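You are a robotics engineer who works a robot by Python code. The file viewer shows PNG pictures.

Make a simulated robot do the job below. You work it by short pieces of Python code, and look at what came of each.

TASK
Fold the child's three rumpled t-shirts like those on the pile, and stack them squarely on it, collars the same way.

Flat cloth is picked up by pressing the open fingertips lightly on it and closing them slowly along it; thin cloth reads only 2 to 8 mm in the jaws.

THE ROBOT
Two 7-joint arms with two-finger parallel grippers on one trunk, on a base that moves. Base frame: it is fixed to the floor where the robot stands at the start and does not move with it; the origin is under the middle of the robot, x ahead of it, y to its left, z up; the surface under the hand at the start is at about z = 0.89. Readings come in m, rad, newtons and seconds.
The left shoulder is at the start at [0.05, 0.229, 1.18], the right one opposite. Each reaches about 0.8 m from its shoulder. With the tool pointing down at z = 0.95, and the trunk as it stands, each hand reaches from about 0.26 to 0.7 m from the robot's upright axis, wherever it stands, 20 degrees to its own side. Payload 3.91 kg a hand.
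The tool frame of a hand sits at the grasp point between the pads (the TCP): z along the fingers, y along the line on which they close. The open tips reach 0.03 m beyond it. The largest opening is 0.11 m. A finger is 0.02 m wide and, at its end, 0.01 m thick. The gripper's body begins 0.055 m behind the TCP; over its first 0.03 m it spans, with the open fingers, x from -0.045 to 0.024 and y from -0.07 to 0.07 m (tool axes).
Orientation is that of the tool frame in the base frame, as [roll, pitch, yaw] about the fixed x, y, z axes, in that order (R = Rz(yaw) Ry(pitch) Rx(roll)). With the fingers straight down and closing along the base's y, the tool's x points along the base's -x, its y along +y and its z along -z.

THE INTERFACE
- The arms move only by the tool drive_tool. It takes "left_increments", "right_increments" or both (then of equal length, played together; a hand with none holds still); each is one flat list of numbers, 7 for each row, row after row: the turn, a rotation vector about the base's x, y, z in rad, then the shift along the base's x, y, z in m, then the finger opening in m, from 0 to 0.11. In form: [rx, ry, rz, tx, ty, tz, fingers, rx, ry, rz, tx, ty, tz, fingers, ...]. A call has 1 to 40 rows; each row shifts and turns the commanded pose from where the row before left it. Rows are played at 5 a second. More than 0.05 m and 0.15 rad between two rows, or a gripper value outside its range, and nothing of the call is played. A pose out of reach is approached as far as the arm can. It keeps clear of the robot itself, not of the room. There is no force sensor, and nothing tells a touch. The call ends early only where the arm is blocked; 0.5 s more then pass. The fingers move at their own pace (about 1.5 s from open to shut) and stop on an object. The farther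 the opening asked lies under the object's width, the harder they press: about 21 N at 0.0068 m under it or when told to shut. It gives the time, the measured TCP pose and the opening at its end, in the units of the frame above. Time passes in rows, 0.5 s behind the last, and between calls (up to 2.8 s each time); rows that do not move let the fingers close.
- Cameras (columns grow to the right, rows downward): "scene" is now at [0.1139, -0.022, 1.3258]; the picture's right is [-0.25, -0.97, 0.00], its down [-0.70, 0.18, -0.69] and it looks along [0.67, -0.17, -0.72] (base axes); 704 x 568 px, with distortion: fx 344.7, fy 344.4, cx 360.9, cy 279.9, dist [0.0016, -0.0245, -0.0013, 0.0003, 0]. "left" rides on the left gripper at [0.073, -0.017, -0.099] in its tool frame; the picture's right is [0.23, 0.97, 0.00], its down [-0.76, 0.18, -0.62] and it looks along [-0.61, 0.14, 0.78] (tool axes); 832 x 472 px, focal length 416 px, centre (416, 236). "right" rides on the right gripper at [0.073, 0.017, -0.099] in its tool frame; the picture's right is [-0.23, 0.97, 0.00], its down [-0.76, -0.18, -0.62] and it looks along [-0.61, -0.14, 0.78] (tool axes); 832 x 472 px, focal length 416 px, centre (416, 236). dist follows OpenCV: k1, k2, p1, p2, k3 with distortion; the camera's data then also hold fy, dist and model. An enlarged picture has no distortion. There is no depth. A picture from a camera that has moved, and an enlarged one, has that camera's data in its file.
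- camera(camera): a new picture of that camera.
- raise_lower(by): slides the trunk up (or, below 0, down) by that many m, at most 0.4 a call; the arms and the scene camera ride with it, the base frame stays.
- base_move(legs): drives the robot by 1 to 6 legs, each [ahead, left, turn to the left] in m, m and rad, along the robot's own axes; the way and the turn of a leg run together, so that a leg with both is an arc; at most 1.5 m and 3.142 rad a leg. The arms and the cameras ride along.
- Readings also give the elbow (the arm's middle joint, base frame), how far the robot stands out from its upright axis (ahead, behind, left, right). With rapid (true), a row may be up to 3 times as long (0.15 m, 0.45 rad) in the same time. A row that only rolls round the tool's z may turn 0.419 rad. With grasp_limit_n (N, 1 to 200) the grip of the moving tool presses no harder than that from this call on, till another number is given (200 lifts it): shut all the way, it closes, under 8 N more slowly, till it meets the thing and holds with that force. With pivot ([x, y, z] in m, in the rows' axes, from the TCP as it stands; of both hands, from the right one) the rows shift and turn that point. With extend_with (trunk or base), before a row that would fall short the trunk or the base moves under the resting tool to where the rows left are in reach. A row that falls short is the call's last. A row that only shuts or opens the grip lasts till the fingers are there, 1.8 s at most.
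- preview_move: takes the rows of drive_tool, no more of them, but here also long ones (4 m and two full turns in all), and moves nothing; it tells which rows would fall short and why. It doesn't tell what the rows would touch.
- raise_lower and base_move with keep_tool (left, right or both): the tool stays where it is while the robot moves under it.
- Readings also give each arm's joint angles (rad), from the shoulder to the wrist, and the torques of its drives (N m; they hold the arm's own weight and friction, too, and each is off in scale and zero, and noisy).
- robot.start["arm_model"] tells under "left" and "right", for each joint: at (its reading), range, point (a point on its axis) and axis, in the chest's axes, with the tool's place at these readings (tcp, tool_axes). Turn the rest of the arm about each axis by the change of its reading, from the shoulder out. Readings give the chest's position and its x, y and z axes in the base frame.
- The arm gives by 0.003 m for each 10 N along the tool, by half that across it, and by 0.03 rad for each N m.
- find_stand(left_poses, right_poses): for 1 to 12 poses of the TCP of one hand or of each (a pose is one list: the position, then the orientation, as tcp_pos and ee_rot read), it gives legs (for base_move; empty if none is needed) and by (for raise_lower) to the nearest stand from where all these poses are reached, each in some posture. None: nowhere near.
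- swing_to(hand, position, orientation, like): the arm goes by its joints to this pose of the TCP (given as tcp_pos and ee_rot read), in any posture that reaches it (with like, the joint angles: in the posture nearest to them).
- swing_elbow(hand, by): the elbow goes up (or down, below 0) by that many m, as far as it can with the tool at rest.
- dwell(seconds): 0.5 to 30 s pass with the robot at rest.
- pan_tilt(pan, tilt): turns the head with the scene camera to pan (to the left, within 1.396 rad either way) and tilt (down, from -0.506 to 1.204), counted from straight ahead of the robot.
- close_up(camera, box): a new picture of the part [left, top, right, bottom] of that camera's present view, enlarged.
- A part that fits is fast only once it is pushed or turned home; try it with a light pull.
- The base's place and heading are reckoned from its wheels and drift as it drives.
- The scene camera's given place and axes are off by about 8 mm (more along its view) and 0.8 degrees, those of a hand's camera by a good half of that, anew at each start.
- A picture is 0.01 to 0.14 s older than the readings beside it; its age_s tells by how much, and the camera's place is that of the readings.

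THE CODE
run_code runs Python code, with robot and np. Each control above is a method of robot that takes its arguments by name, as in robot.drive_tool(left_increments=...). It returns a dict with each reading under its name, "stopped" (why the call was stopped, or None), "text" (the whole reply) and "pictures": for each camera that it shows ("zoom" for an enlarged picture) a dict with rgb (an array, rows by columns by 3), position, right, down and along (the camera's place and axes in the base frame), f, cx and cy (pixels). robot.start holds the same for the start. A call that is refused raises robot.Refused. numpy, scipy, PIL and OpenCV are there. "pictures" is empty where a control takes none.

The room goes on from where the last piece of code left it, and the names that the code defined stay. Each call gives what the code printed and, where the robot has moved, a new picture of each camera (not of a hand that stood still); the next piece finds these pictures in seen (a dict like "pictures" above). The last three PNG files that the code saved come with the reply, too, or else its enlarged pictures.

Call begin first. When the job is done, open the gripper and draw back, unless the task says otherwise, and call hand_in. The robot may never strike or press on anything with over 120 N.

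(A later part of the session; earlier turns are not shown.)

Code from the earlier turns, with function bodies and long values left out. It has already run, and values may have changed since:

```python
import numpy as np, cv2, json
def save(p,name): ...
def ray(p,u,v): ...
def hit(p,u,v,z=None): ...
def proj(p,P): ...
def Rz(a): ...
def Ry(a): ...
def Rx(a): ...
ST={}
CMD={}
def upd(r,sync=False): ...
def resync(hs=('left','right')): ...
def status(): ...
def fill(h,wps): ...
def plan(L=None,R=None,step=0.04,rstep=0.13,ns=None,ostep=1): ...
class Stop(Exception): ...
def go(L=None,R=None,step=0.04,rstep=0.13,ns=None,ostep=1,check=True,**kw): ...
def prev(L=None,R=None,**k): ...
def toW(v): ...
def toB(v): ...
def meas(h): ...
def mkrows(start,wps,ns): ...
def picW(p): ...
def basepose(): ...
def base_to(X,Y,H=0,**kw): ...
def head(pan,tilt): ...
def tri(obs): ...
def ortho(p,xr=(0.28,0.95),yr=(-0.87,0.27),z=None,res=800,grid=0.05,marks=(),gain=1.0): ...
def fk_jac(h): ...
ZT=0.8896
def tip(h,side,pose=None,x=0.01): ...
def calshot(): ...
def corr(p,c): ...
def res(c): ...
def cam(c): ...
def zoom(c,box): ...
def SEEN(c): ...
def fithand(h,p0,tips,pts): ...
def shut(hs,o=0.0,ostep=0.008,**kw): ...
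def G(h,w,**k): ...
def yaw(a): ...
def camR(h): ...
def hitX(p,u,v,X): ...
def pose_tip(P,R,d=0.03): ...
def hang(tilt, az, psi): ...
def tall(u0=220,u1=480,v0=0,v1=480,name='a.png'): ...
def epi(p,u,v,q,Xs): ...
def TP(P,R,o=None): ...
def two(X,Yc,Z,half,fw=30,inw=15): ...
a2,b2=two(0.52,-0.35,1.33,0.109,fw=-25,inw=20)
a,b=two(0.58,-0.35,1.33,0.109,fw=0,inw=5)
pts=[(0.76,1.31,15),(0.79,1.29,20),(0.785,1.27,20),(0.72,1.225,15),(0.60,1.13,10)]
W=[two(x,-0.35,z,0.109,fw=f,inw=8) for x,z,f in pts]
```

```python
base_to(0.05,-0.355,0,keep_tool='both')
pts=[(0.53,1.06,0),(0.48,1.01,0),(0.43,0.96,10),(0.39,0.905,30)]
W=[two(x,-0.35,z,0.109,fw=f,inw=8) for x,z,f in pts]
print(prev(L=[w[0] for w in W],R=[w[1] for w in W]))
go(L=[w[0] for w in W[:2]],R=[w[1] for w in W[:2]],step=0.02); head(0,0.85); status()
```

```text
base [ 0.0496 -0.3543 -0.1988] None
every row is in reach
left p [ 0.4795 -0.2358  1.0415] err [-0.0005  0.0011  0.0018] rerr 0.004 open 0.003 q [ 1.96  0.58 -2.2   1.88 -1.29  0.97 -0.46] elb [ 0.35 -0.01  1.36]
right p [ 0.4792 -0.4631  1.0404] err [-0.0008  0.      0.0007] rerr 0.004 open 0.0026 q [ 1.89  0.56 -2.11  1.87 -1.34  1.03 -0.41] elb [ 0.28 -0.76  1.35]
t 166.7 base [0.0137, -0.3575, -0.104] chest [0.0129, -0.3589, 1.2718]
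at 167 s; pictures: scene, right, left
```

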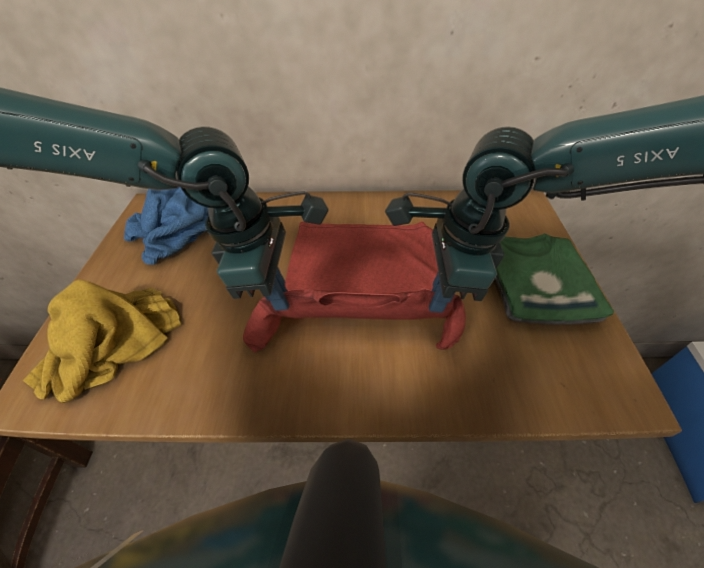

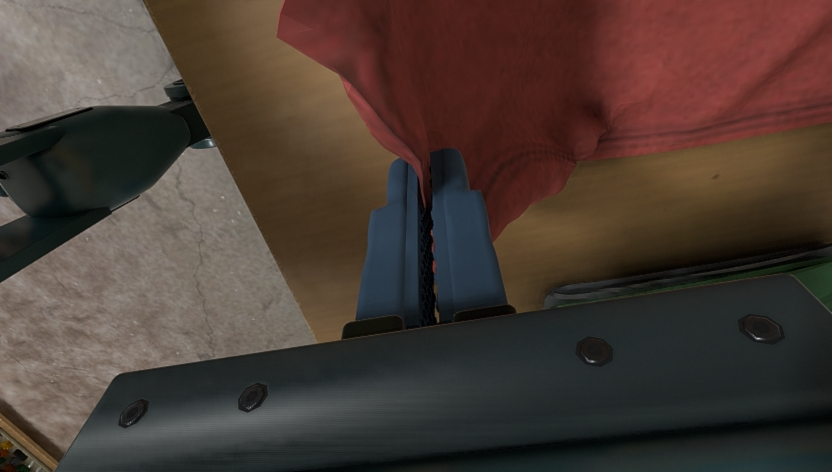

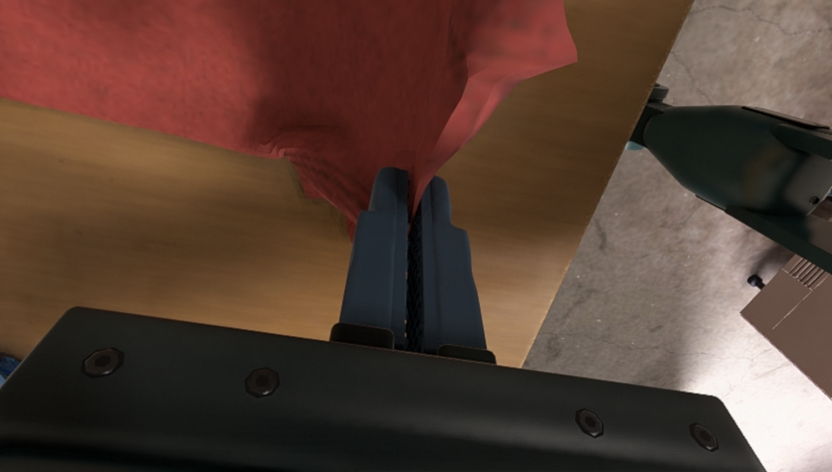

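```python
go(L=[w[0] for w in W[2:]],R=[w[1] for w in W[2:]],step=0.015)
save(cam('scene'),'a.png')
a,b=two(0.38,-0.35,0.905,0.109,fw=35,inw=8)
go(L=[a],R=[b],step=0.01)
go(L=[(None,None,0.025),(None,None,0.025)],R=[(None,None,0.025),(None,None,0.025)],ns=[1,1])
a,b=two(0.345,-0.35,0.945,0.109,fw=30,inw=8)
a2,b2=two(0.35,-0.35,1.05,0.13,fw=10,inw=8)
go(L=[a,a2],R=[b,b2],step=0.02)
def park():
    go(L=[([0.36+basepose()[0]-0.05,basepose()[1]+0.36,1.2],hang(20,-60,40),0.08)],R=[([0.36+basepose()[0]-0.05,basepose()[1]-0.36,1.2],hang(20,60,-40),0.08)])
park()
def mosaic(xr,yr,z=None,res=1500,n=2,gain=1.3,grid=0.05,marks=()):
    s=cam('scene'); zz=ZT if z is None else z
    zs=[]
    for i in range(n):
        for j in range(n):
            x0,x1=np.linspace(*xr,n+1)[i:i+2]; y0,y1=np.linspace(*yr,n+1)[j:j+2]
            uv=proj(s,[[x,y,zz] for x in (x0,x1) for y in (y0,y1)]); lo=uv.min(0)-12; hi=uv.max(0)+12
            lo=np.maximum(lo,0); hi=np.minimum(hi,[703,567])
            zs.append(zoom('scene',[*lo,*hi]))
    return ortho([s]+zs[::-1],xr,yr,z=zz,res=res,gain=gain,grid=grid,marks=marks)
save(mosaic((0.32,0.86),(-0.66,-0.04),z=ZT+0.005),'b.png')
```

```text
at 175 s; pictures: scene, right, left, a.png, b.png
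```

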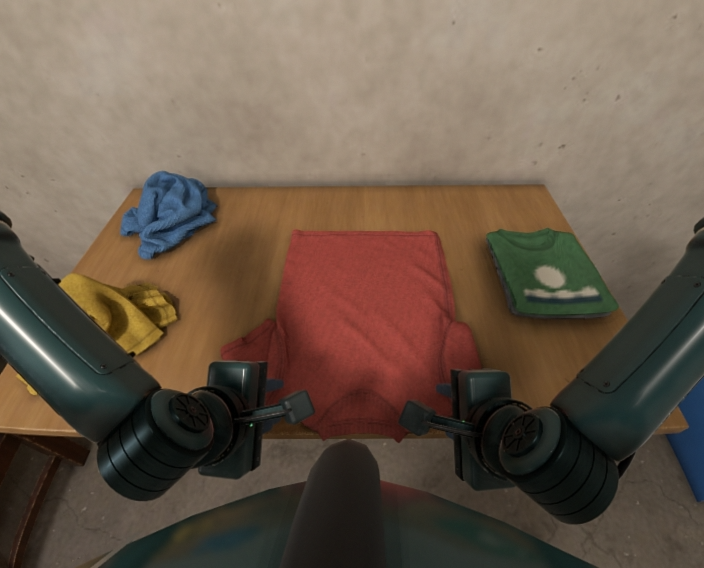

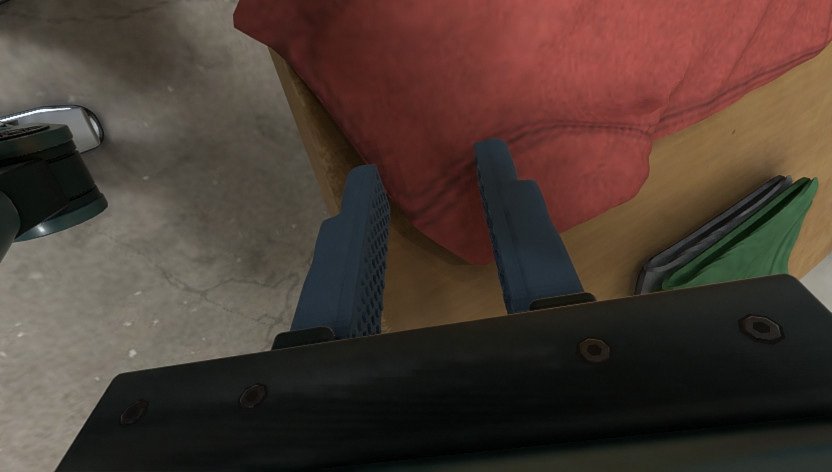

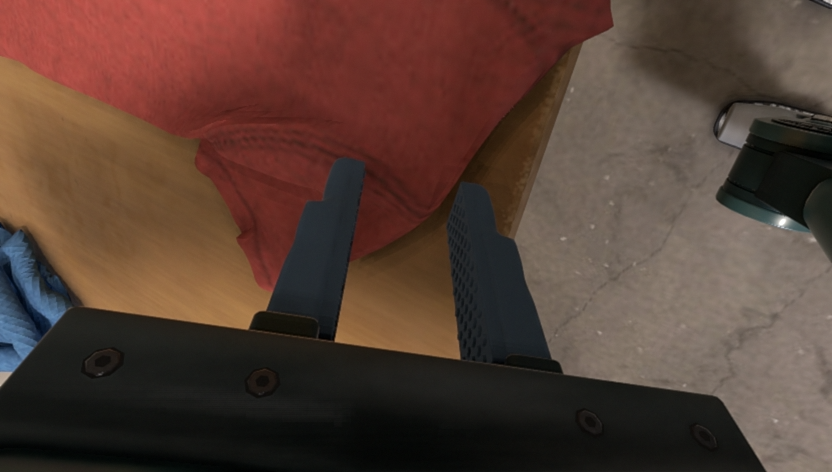

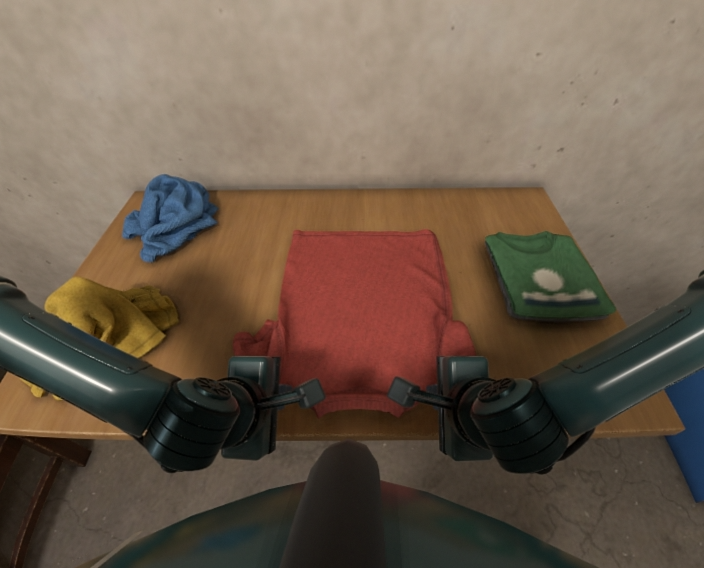

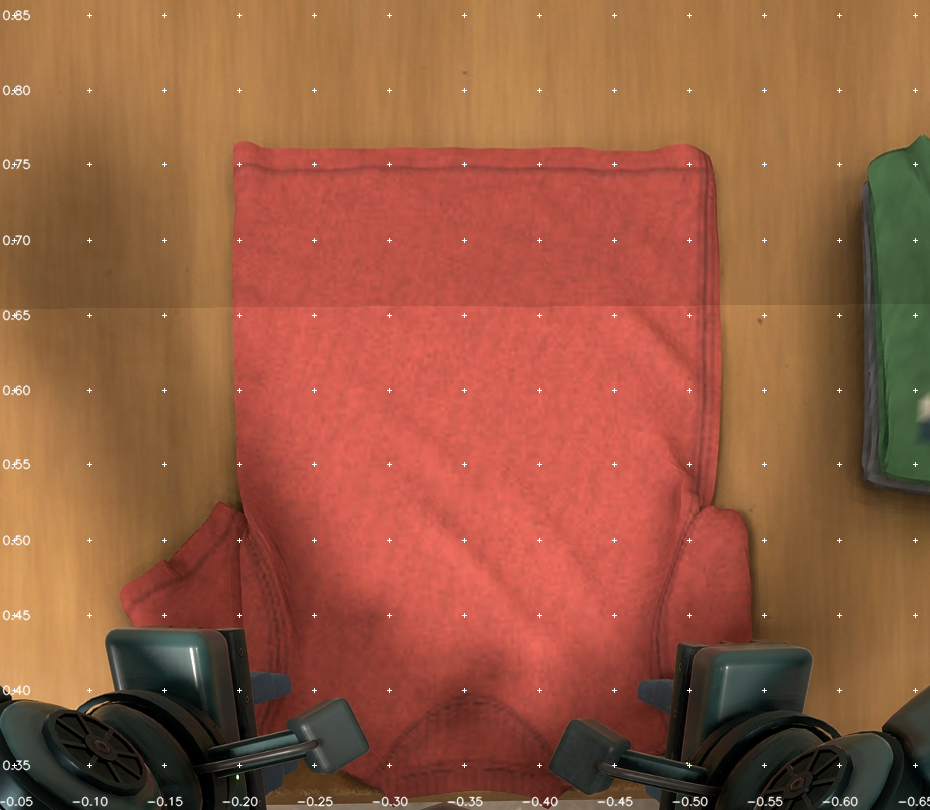

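```python
print(ST['text']); status()
```

```text
t: 174.6
left_tcp_pos: [0.3245, -0.2657, 0.9561]
left_ee_rot: [-2.602, -0.117, -1.767]
left_opening: 0.0326
left_joint angles: [1.763, 0.482, -2.489, 2.529, -2.77, 1.222, 0.792]
left_joint torques: [10.67, -1.11, 4.96, 2.53, -0.42, 0.58, -0.1]
left_elbow: [0.3755, -0.0319, 1.2927]
left hand out of reach, approached as far as the arm can: row 1 (row 1: joint 4 at its end (1 is at the shoulder); short by 0.029 m and 0.105 rad)
right_tcp_pos: [0.2968, -0.5015, 0.9544]
right_ee_rot: [2.571, -0.12, 1.569]
right_opening: 0.0325
right_joint angles: [1.744, 0.408, -2.492, 2.529, -2.801, 1.279, 0.866]
right_joint torques: [10.03, -1.16, 4.19, 2.61, -0.41, 0.36, 0.17]
right_elbow: [0.3145, -0.7306, 1.2895]
right hand out of reach, approached as far as the arm can: row 1 (row 1: joint 4 at its end (1 is at the shoulder); short by 0.03 m and 0.105 rad)
left joints allow a turn about the tool's z of: [3.84, -2.967]
right joints allow a turn about the tool's z of: [2.618, -3.84]
trunk travel left (down, up): [-0.485, 0.018]
robot x, y, heading: [0.0137, -0.3575, -0.104]
stands out: [0.406, 0.295, 0.432, 0.41]
chest position: [0.0142, -0.36, 1.2558]
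chest axes: [[0.9948, -0.1014, -0.0002], [0.1014, 0.9948, 0.0], [0.0002, 0.0, 1.0]]
head pan, tilt: [0.0, 0.85]
left p [ 0.3495 -0.2318  0.9561] err [-0.01   -0.2375 -0.2439] rerr 0.828 open 0.0326 q [ 1.76  0.48 -2.49  2.53 -2.77  1.22  0.79] elb [ 0.38 -0.03  1.29]
right p [ 0.3456 -0.4692  0.9544] err [-0.0139  0.2451 -0.2456] rerr 0.836 open 0.0325 q [ 1.74  0.41 -2.49  2.53 -2.8   1.28  0.87] elb [ 0.31 -0.73  1.29]
t 174.6 base [0.0137, -0.3575, -0.104] chest [0.0142, -0.36, 1.2558]
at 175 s; pictures: none, as the robot has not moved
```

```python
def go(L=None,R=None,step=0.04,rstep=0.13,ns=None,ostep=1,check=True,pre=True,**kw):
    W,rows=plan(L,R,step,rstep,ns,ostep)
    n=len(next(iter(rows.values())))
    for i in range(0,n,40):
        a={h+'_increments':[float(x) for row in rows[h][i:i+40] for x in row] for h in rows}
        if pre:
            t=robot.preview_move(**a)['text']
            if 'every row is in reach' not in t:
                print('PREVIEW',t)
                if i: resync(tuple(rows))
                raise Stop('preview')
        r=upd(robot.drive_tool(**a,**kw))
        bad=[l for l in r['text'].split('\n') if 'out of reach' in l or 'blocked' in l]
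        if r['stopped'] or bad:
            for h in rows:
                if abs(rows[h][min(n,i+40)-1][6]-CMD[h][2])>1e-6: CMD[h][2]=ST[h+'_opening']
            resync(tuple(rows)); print('STOPPED',r['stopped'],bad)
            if check: status(); raise Stop(str(r['stopped']))
            return r
    for h in W: CMD[h]=list(W[h][-1])
    return r
resync(); CMD['left'][2]=CMD['right'][2]=0.033
def park(hs=('left','right'),z=1.17):
    bx,by,_=basepose()
    L=[([bx+0.36,by+0.36,z],hang(15,-60,40),0.08)]; R=[([bx+0.36,by-0.36,z],hang(15,60,-40),0.08)]
    go(L=L if 'left' in hs else None,R=R if 'right' in hs else None)
go(L=[([0.39,-0.2,1.03],hang(20,-30,80))],R=[([0.39,-0.5,1.03],hang(20,30,-80))])
park(); status()
save(mosaic((0.30,0.82),(-0.66,-0.04),z=ZT+0.005),'b.png')
```

```text
PREVIEW right hand would fall short: row 1 (row 1: joint 4 at its end (1 is at the shoulder); short by 0.022 m and 0.052 rad; another posture of the arm reaches the last pose; with extend_with the robot looks for a place from which the rows are in reach)
Traceback (most recent call last):
  File "code38", line 28, in <module>
    go(L=[([0.39,-0.2,1.03],hang(20,-30,80))],R=[([0.39,-0.5,1.03],hang(20,30,-80))])
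    ~~^^^^^^^^^^^^^^^^^^^^^^^^^^^^^^^^^^^^^^^^^^^^^^^^^^^^^^^^^^^^^^^^^^^^^^^^^^^^^^^
  File "code38", line 12, in go
    raise Stop('preview')
Stop: preview
at 175 s; pictures: scene
```

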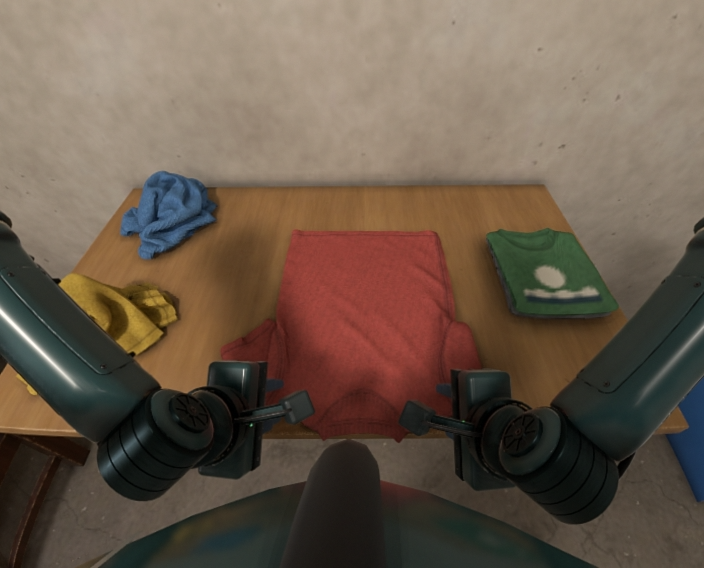

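```python
wl=[([0.38,-0.23,0.975],Ry(-10)@Rx(-8)@yaw(90)),([0.42,-0.2,1.03],hang(10,-60,80))]; wr=[([0.38,-0.47,0.975],Ry(-10)@Rx(8)@yaw(-90)),([0.42,-0.5,1.03],hang(10,60,-80))]
print(prev(L=wl,R=wr))
go(L=wl,R=wr); status()
park(); status()
save(mosaic((0.30,0.82),(-0.66,-0.04),z=ZT+0.005),'b.png')
```

```text
every row is in reach
left p [ 0.4198 -0.1979  1.0308] err [-0.0002  0.0021  0.0008] rerr 0.007 open 0.0326 q [ 1.91  0.85 -2.13  2.2  -1.61  1.03 -0.43] elb [0.31 0.06 1.33]
right p [ 0.4199 -0.4985  1.029 ] err [-0.0001  0.0015 -0.001 ] rerr 0.003 open 0.0325 q [ 1.95  0.77 -2.18  2.2  -1.59  0.98 -0.39] elb [ 0.24 -0.82  1.34]
t 176.3 base [0.0137, -0.3575, -0.104] chest [0.0129, -0.359, 1.2644]
left p [0.4112 0.0083 1.1706] err [0.0017 0.0026 0.0006] rerr 0.005 open 0.0803 q [ 2.22  1.55 -1.94  2.07 -1.3   1.57 -1.89] elb [0.14 0.17 1.28]
right p [ 0.4087 -0.713   1.1735] err [-0.0008  0.0013  0.0035] rerr 0.004 open 0.0796 q [ 2.26  1.53 -1.98  2.08 -1.29  1.57 -1.86] elb [ 0.03 -0.9   1.29]
t 178.2 base [0.0137, -0.3575, -0.104] chest [0.0128, -0.3581, 1.2702]
at 178 s; pictures: scene, right, left, b.png
```

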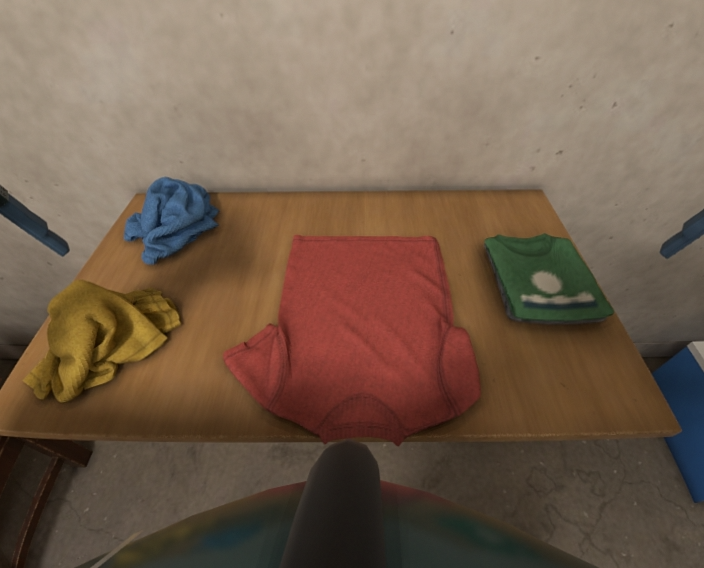

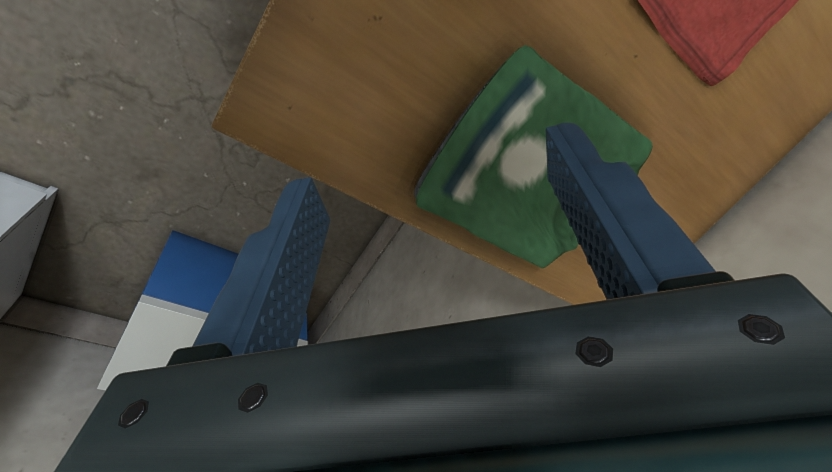

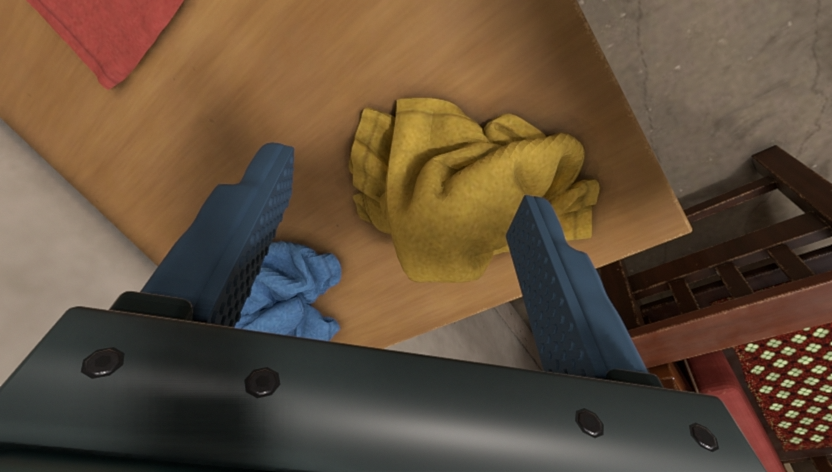

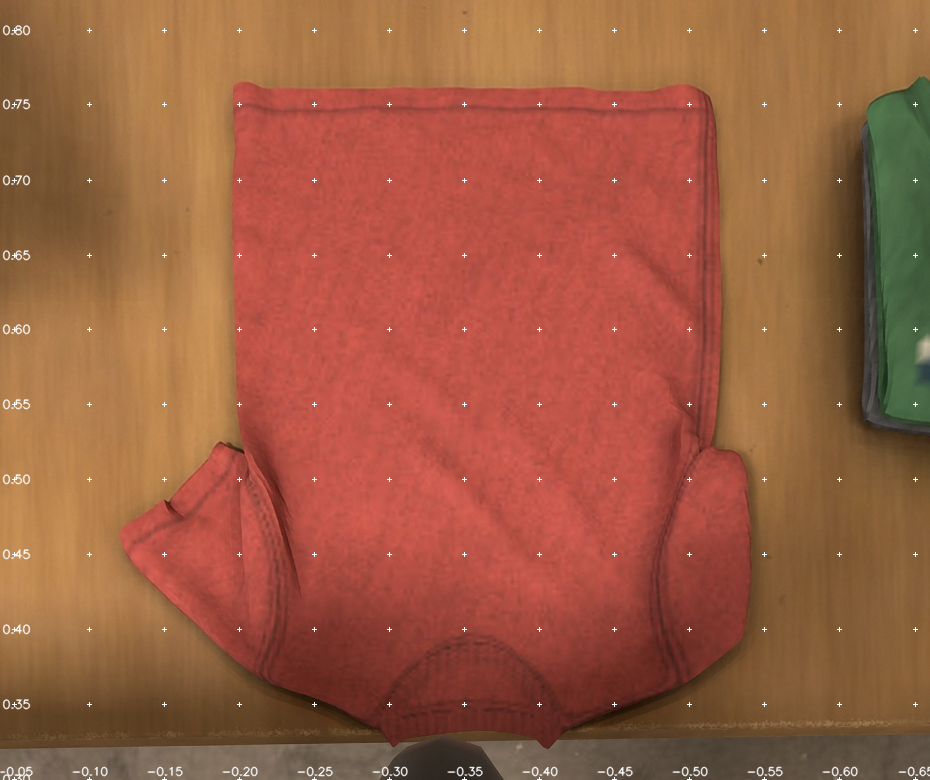

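```python
za=zoom('scene',[205,305,325,425]); zb=zoom('scene',[405,305,525,425]); save(np.clip(np.hstack([za['rgb'],zb['rgb']])*1.4,0,255).astype(np.uint8),'a.png')
def vprev(base,L=None,R=None):
    bx,by,bh=basepose(); X,Y,H=base[:3]; dz=(ST['chest position'][2]-base[3]) if len(base)>3 else 0
    Rm=Rz(bh-H)
    def tf(w): return [((Rm@(np.array(p[0],float)-[X,Y,0])+[bx,by,dz]),Rm@p[1]) for p in w]
    return prev(L=tf(L) if L else None,R=tf(R) if R else None)
def arc(P0,P1,h,n=6,t0=0,t1=30,fw=20,side=1,ps=0):
    # fold path for the fingertips; side=+1: from left to right
    P0=np.array(P0,float); P1=np.array(P1,float); out=[]
    for k in range(n+1):
        s=k/n; a=np.pi*s; P=P0+(P1-P0)*(1-np.cos(a))/2; P[2]+=h*np.sin(a)
        out.append(TP(P,Rx(side*(t0+(t1-t0)*s))@Ry(-fw)@yaw(ps)))
    return out
near=arc([0.46,-0.13,0.892],[0.46,-0.42,0.91],0.11,fw=10,t1=20); far=arc([0.735,-0.21,0.892],[0.735,-0.345,0.905],0.06,fw=20,t1=20)
for b in [(0.12,-0.33,10,1.2),(0.12,-0.33,10,1.26),(0.13,-0.28,0,1.2),(0.14,-0.38,20,1.2),(0.1,-0.25,0,1.2)]:
    print(b,'A',vprev(b,L=[TP([0.46,-0.13,1.0],near[0][1])]+near,R=[TP([0.735,-0.21,1.0],far[0][1])]+far))
for b in [(0.12,-0.15,-15,1.2),(0.14,-0.2,-15,1.2),(0.14,-0.1,-25,1.2)]:
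    print(b,'B',vprev(b,R=[TP([0.46,-0.13,1.0],near[0][1])]+near,L=[TP([0.735,-0.21,1.0],far[0][1])]+far))
```

```text
(0.12, -0.33, 10, 1.2) A every row is in reach
(0.12, -0.33, 10, 1.26) A every row is in reach
(0.13, -0.28, 0, 1.2) A every row is in reach
(0.14, -0.38, 20, 1.2) A every row is in reach
(0.1, -0.25, 0, 1.2) A left hand would fall short: row 11 (row 11: joint 2 at its end (1 is at the shoulder); short by 0.054 m and 0.052 rad; no clear posture reaches the last pose from here; it does with the base -0.071 m ahead and -0.071 to the left; it does with the tool turned by [-0.262, 0.035, -0.052] rad about the base axes; with extend_with the robot looks for a place from which the rows are in reach)
(0.12, -0.15, -15, 1.2) B left hand would fall short: row 10, 11 (row 10: joint 2 at its end (1 is at the shoulder); short by 0.024 m and 0.052 rad; no clear posture reaches the last pose from here; it does with the base 0.071 m ahead and -0.071 to the left; it does with the tool turned by [-0.297, -0.349, -0.244] rad about the base axes; with extend_with the robot looks for a place from which the rows are in reach)
(0.14, -0.2, -15, 1.2) B every row is in reach
(0.14, -0.1, -25, 1.2) B left hand would fall short: row 10, 11 (row 10: joint 2 at its end (1 is at the shoulder); short by 0.005 m and 0.017 rad; no clear posture reaches the last pose from here; it does with the base 0.1 m ahead and 0.0 to the left; it does with the tool turned by [-0.489, -0.105, -0.175] rad about the base axes; with extend_with the robot looks for a place from which the rows are in reach)
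at 178 s; pictures: scene, a.png
```

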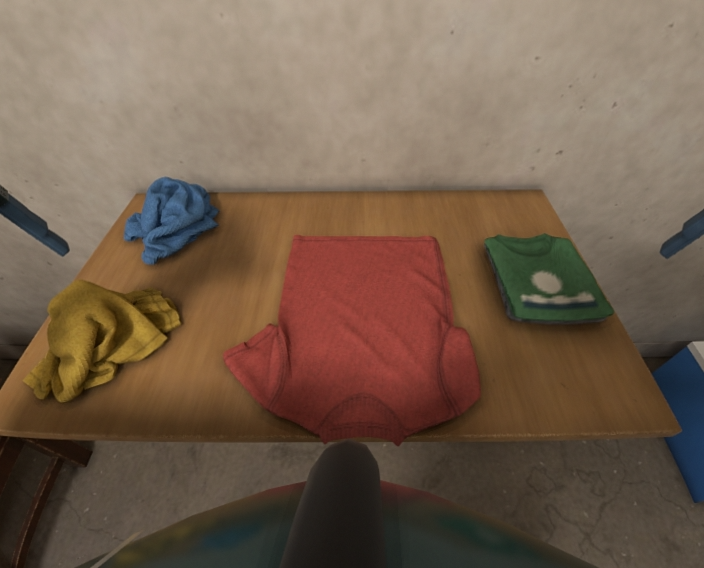

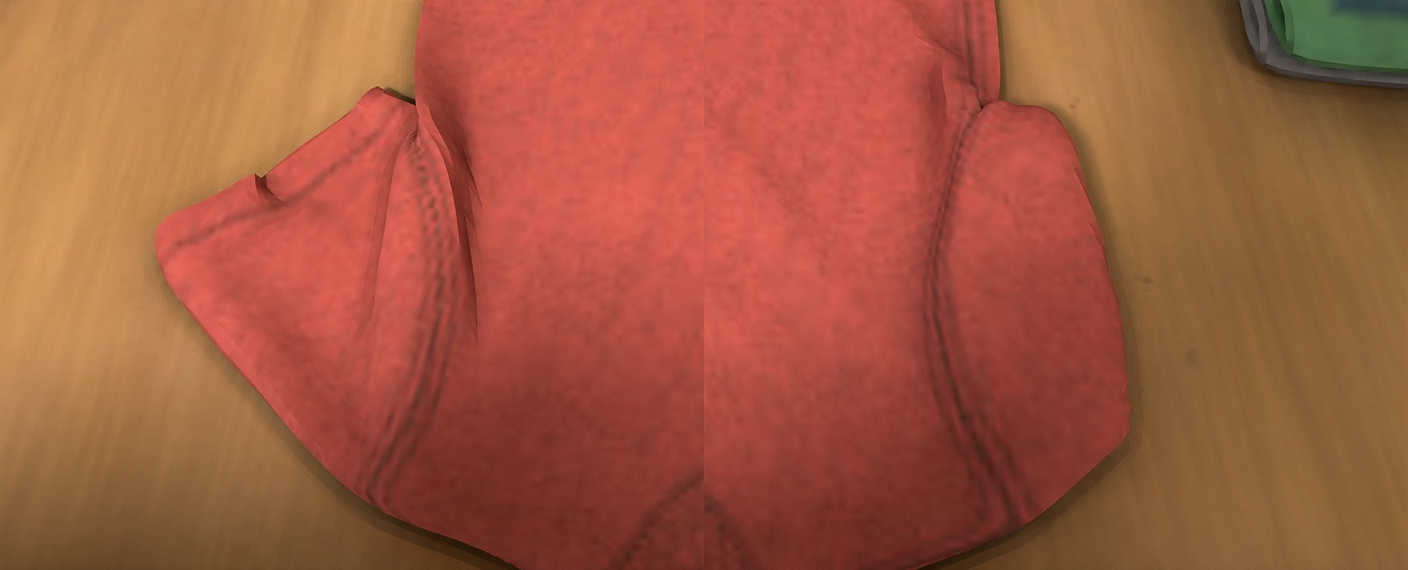

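```python
near=arc([0.43,-0.53,0.892],[0.43,-0.35,0.91],0.08,fw=0,t1=25,side=-1); far=arc([0.735,-0.505,0.892],[0.735,-0.375,0.905],0.06,fw=10,t1=25,side=-1)
for b in [(0.12,-0.385,-10,1.2),(0.13,-0.39,-12,1.22),(0.13,-0.39,-12,1.26),(0.13,-0.42,0,1.22)]:
    print(b,vprev(b,R=[TP([0.43,-0.53,1.0],near[0][1])]+near,L=[TP([0.735,-0.5,1.0],far[0][1])]+far))
base_to(0.125,-0.39,-10)
upd(robot.raise_lower(by=1.23-ST['chest position'][2]),True)
head(0.17,0.92)
save(mosaic((0.30,0.82),(-0.66,-0.04),z=ZT+0.005),'b.png')
```

```text
(0.12, -0.385, -10, 1.2) every row is in reach
(0.13, -0.39, -12, 1.22) every row is in reach
(0.13, -0.39, -12, 1.26) every row is in reach
(0.13, -0.42, 0, 1.22) left hand would fall short: row 5 (row 5: joint 2 at its end (1 is at the shoulder); short by 0.024 m and 0.0 rad; another posture of the arm reaches the last pose; with extend_with the robot looks for a place from which the rows are in reach)
base [  0.1262  -0.3909 -10.0536] None
at 183 s; pictures: scene, right, left, b.png
```

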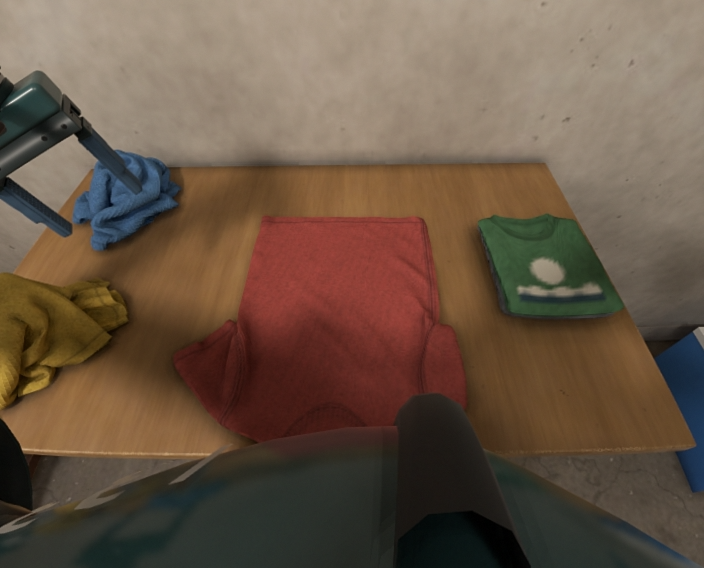

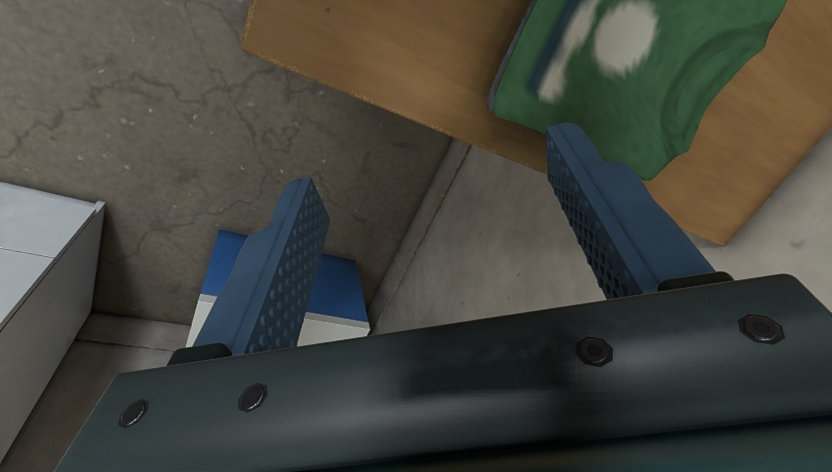

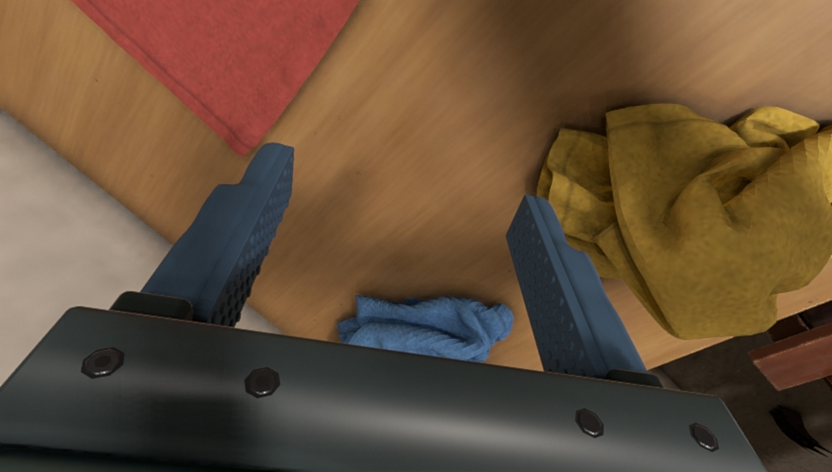

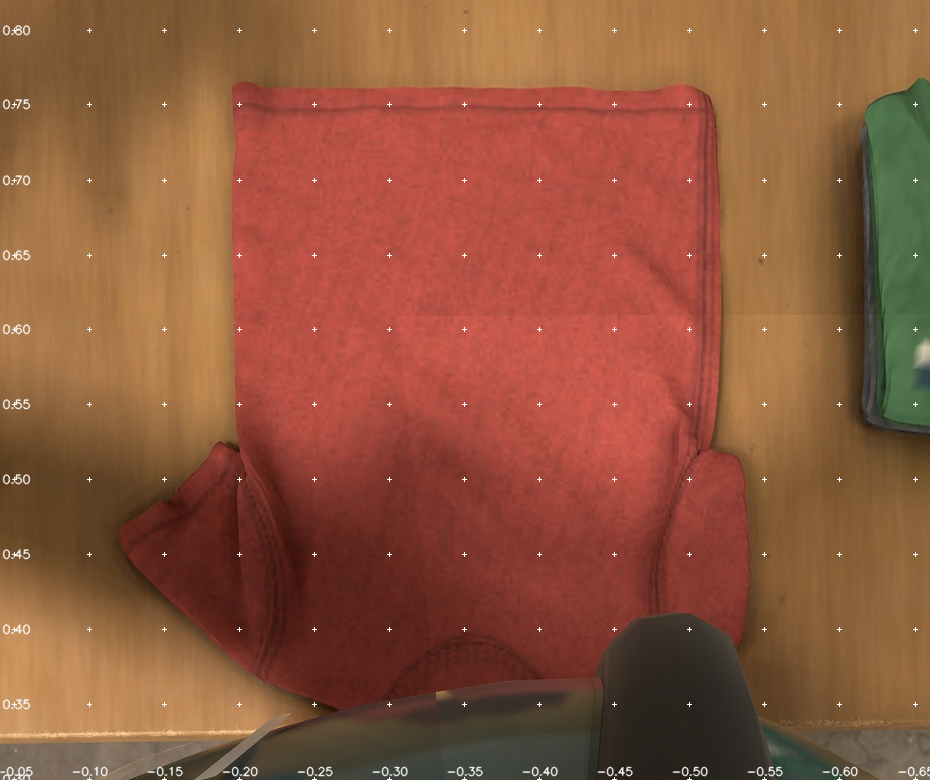

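```python
def tipnow(h): return CMD[h][0]+CMD[h][1]@np.array([0,0,0.03])
def pinch(specs,z=None,hover=0.06,look=None,press=0.0,ostep=0.005):
    # specs: hand -> (x,y of the resting pad, unit vector from it toward the moving pad, R, opening)
    A={};B={};C={};D={}
    for h,(P,u,R,o) in specs.items():
        zz=(ZT if z is None else z)+0.01*abs(R[2,0])+0.0005-press
        u=np.array([u[0],u[1],0.]); P=np.array([P[0],P[1],zz])
        c0=P+u*o/2; c1=P+u*0.002
        A[h]=[TP(c0+[0,0,hover],R,o)]; B[h]=[TP(c0+[0,0,0.015],R),TP(c0,R)]; C[h]=[TP(c1,R,0.004),TP(c1,R,0.0),TP(c1,R,0.0)]
    go(L=A.get('left'),R=A.get('right'))
    go(L=B.get('left'),R=B.get('right'),step=[0.02,0.005])
    if look:
        look()
    go(L=C.get('left'),R=C.get('right'),ostep=ostep,ns=[0,1,1])
    print('pinch',{h:(ST[h+'_opening'],(meas(h)[0]-CMD[h][0]).round(4)) for h in specs})
def both(name='a.png',box=[216,60,616,290]):
    save(np.vstack([np.clip(zoom(h,box)['rgb']*1.4,0,255).astype(np.uint8) for h in ('left','right')]),name)
Rf=Ry(-10)@yaw(0); Rn=yaw(0)
go(L=[TP([0.68,-0.25,1.05],Rf,0.045),TP([0.735,-0.5175,0.98],Rf)],R=[TP([0.42,-0.62,1.05],Rn,0.045),TP([0.42,-0.5355,0.98],Rn)])
pinch({'left':((0.735,-0.495),(0,-1),Rf,0.045),'right':((0.42,-0.513),(0,-1),Rn,0.045)},look=both)
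go(L=[TP(tipnow('left')+[0,0.003,0.02],Rf)],R=[TP(tipnow('right')+[0,0.003,0.025],Rn)],step=0.01); status()
```

```text
pinch {'left': (0.0028, array([ 0.0006, -0.0014,  0.0022])), 'right': (0.004, array([0.0001, 0.0001, 0.0039]))}
left p [ 0.7309 -0.4943  0.941 ] err [ 0.0011 -0.0003 -0.0004] rerr 0.004 open 0.0031 q [ 1.53 -0.1  -1.99  0.68 -1.42  1.18 -2.17] elb [ 0.48 -0.32  1.21]
right p [ 0.4195 -0.5112  0.9451] err [-0.0005  0.0008  0.    ] rerr 0.007 open 0.0037 q [ 1.75  0.41 -2.08  2.17 -1.68  1.11 -1.57] elb [ 0.32 -0.82  1.27]
t 196.9 base [0.0866, -0.4018, -0.276] chest [0.0849, -0.4011, 1.2271]
at 197 s; pictures: scene, right, left, a.png
```

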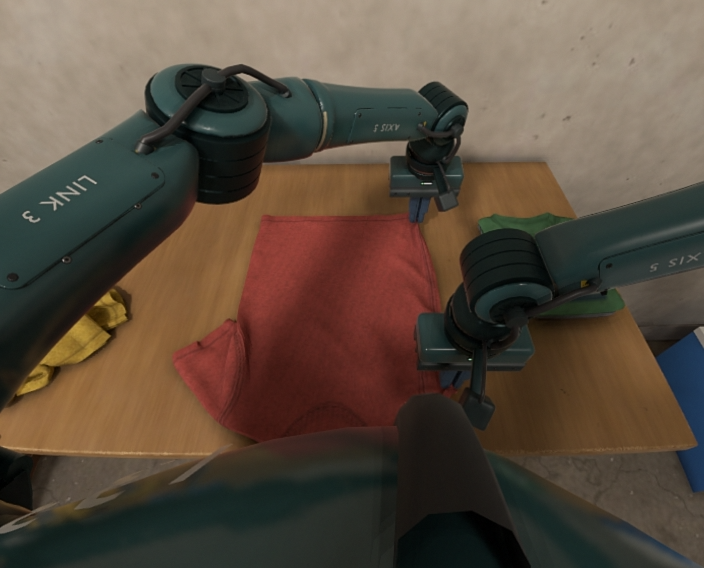

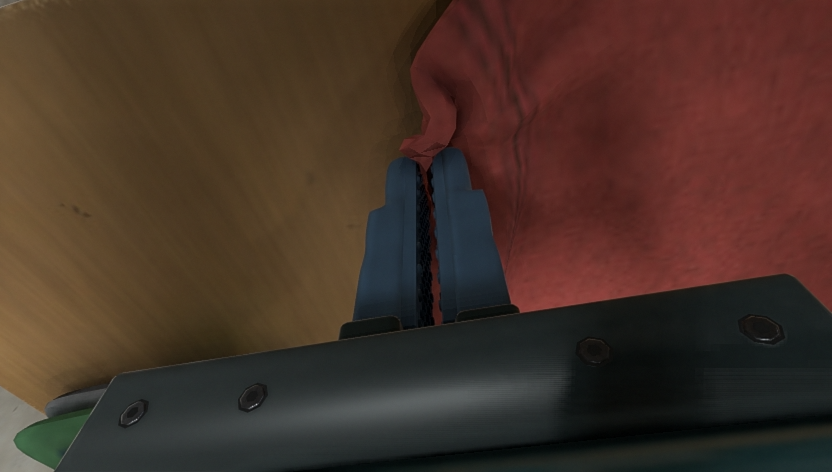

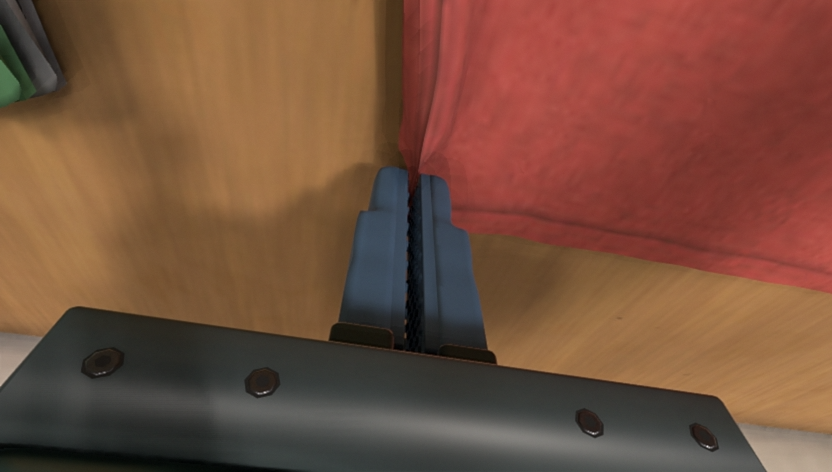

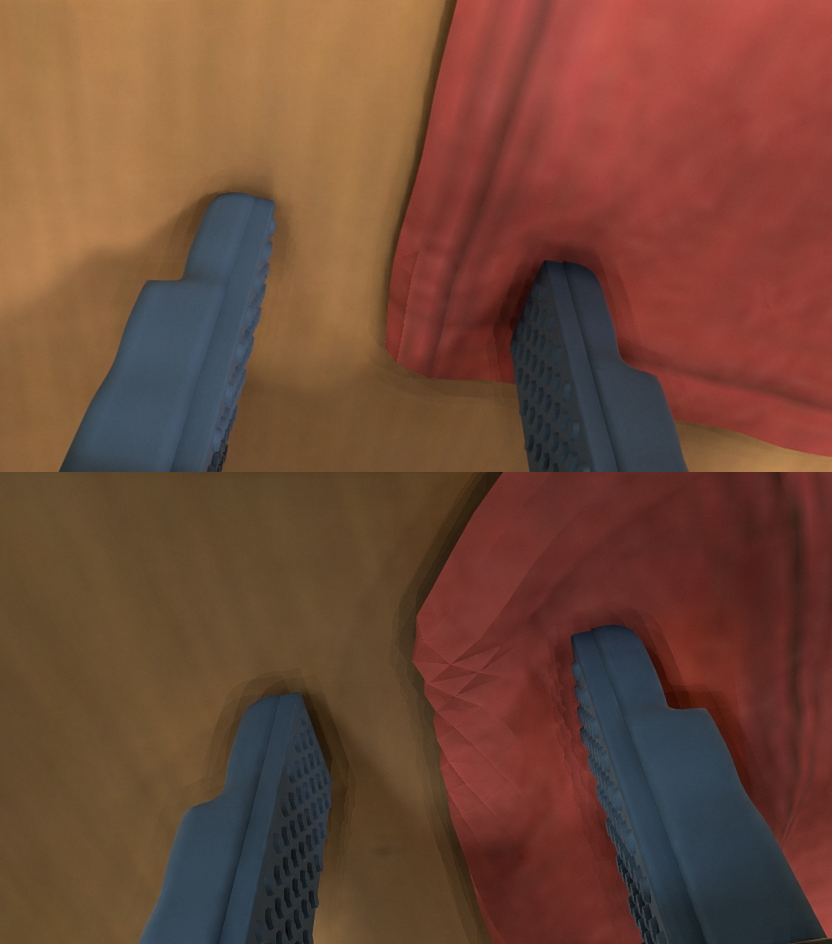

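```python
far=arc([0.735,-0.495,0.895],[0.735,-0.388,0.905],0.05,n=8,fw=10,t1=30,side=-1)[2:]
near=arc([0.42,-0.513,0.895],[0.42,-0.370,0.908],0.065,n=8,fw=0,t1=30,side=-1)[2:]
go(L=far,R=near,step=0.012); status()
```

```text
left p [ 0.7293 -0.3732  0.9264] err [-0.0005  0.     -0.0042] rerr 0.003 open 0.0027 q [ 1.44  0.57 -1.82  1.28 -1.33  0.72 -2.35] elb [ 0.49 -0.12  1.19]
right p [ 0.4191 -0.3562  0.9354] err [-0.0009 -0.0012  0.0014] rerr 0.009 open 0.0038 q [ 1.57 -0.41 -1.99  1.46 -1.46  1.67 -1.47] elb [ 0.37 -0.58  1.22]
t 201.8 base [0.0866, -0.4018, -0.276] chest [0.0854, -0.4006, 1.2297]
at 202 s; pictures: scene, right, left
```

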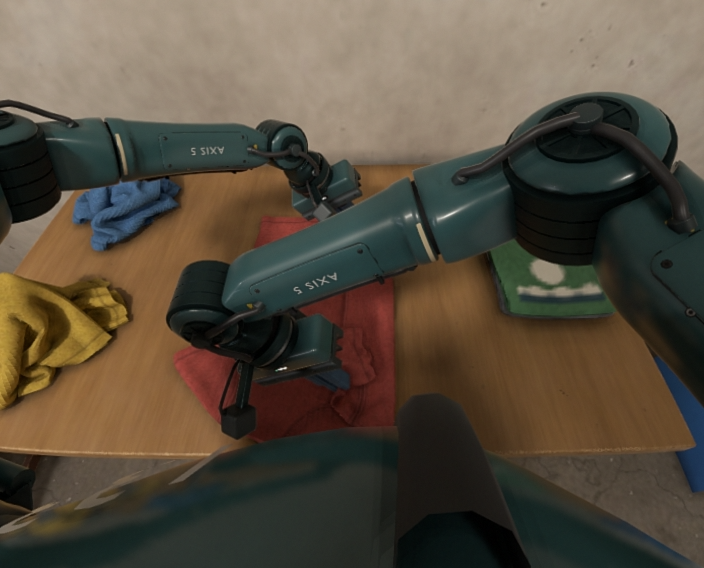

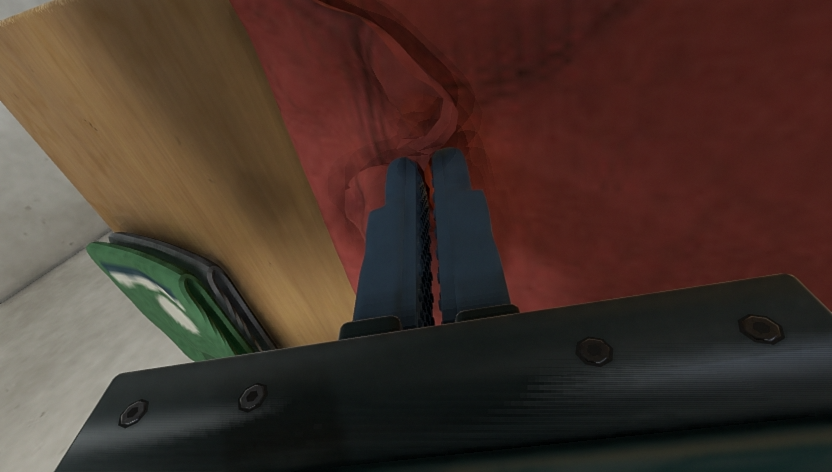

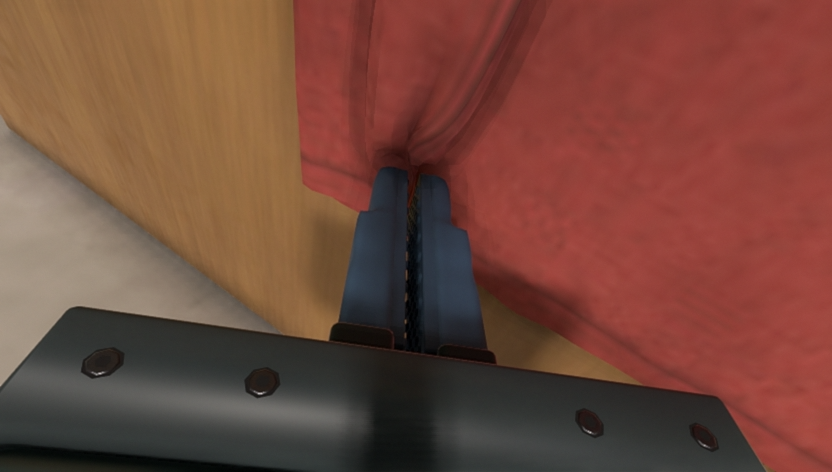

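```python
def release(hs,o=0.022,back=0.035,up=0.07,extra=(0,0,0)):
    W={}
    for h in hs:
        T=tipnow(h); R=CMD[h][1]; lift=np.array([0,0,abs(R[2,1])*o/2])
        W[h]=[TP(T+lift,R,o),TP(T+lift,R,o),TP(T+lift-R[:,2]*back+extra,R),TP(T+lift-R[:,2]*back+extra+[0,0,up],R)]
    go(L=W.get('left'),R=W.get('right'),ns=[3,1,4,3])
release(['left','right'])
def park(hs=('left','right'),z=1.15):
    bx,by,bh=basepose(); Rb=Rz(bh); b=np.array([bx,by,0])
    L=[(b+Rb@[0.36,0.36,z],Rb@hang(15,-60,40),0.06)]; R=[(b+Rb@[0.36,-0.36,z],Rb@hang(15,60,-40),0.06)]
    go(L=L if 'left' in hs else None,R=R if 'right' in hs else None)
go(R=[([0.45,-0.5,1.05],yaw(-10))],L=[([0.66,-0.2,1.08],yaw(0))]); 
pr=cam('right')
park()
save(mosaic((0.30,0.82),(-0.6,-0.08),z=ZT+0.008),'b.png')
```

```text
at 209 s; pictures: scene, right, left, b.png
```

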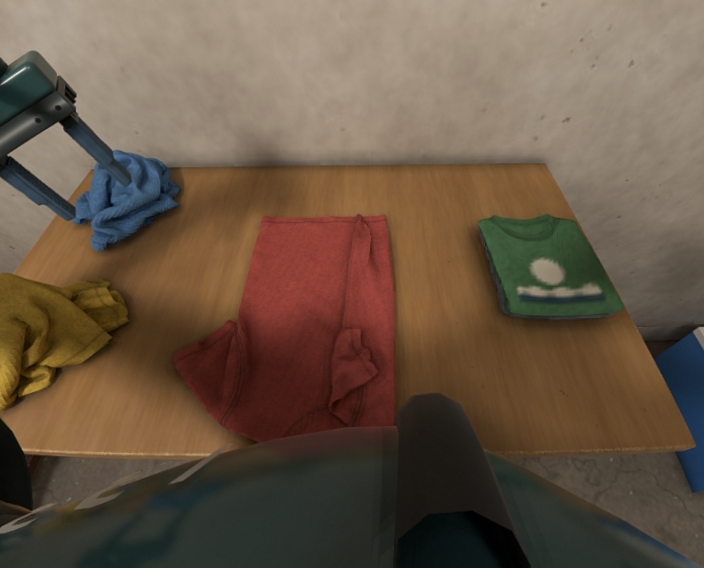

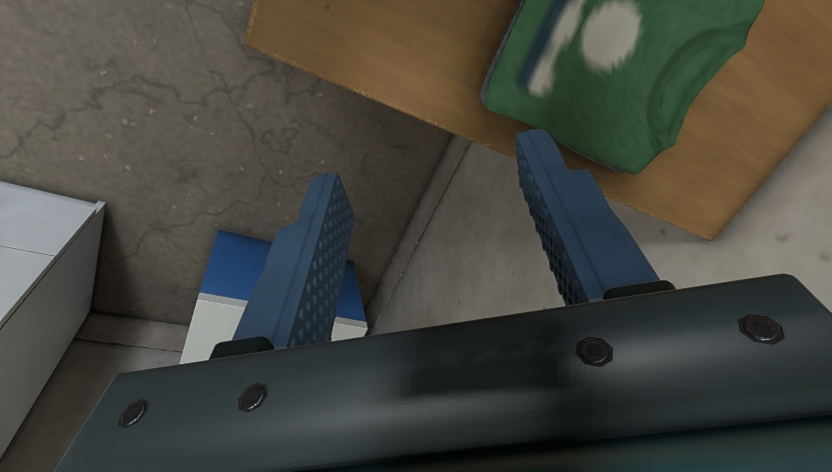

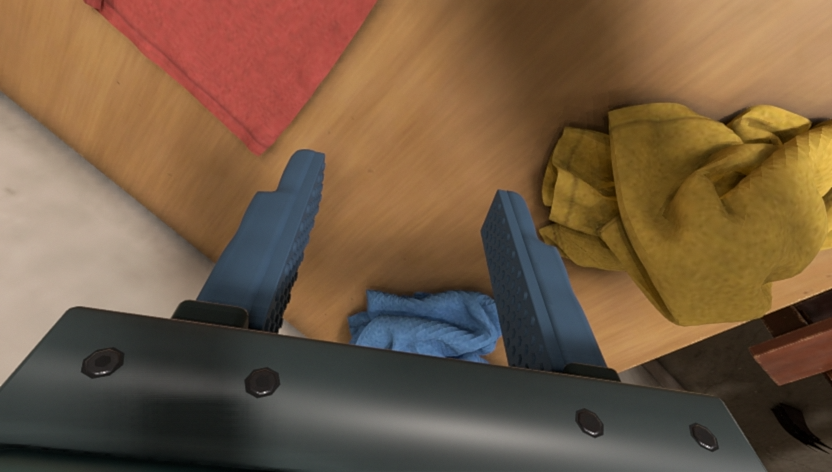

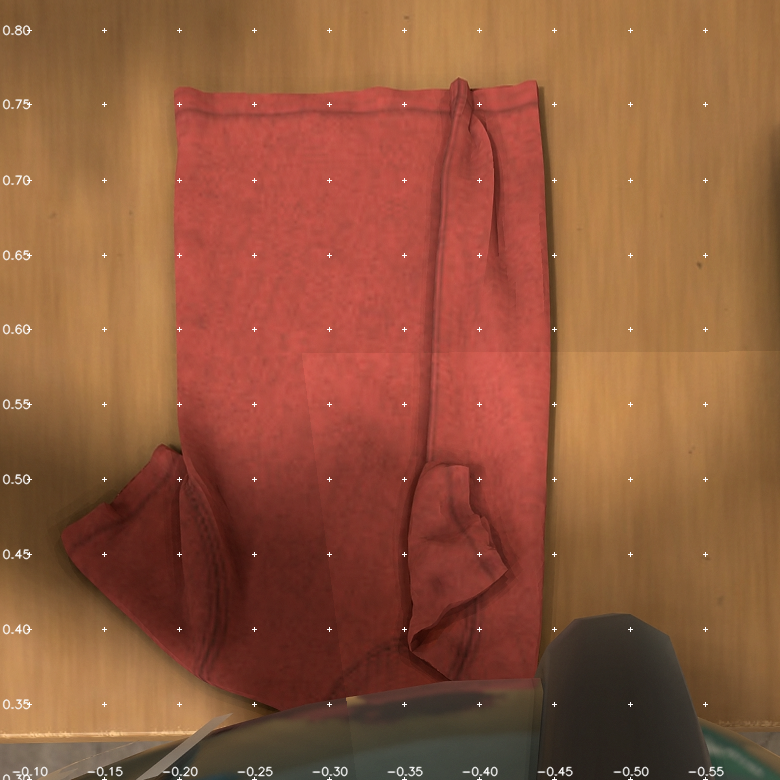

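```python
go(L=[TP([0.74,-0.39,0.96],Rf,0.07)],R=[TP([0.43,-0.42,0.97],yaw(0),0.09)])
both(box=[166,20,666,300])
```

```text
at 212 s; pictures: scene, right, left, a.png
```

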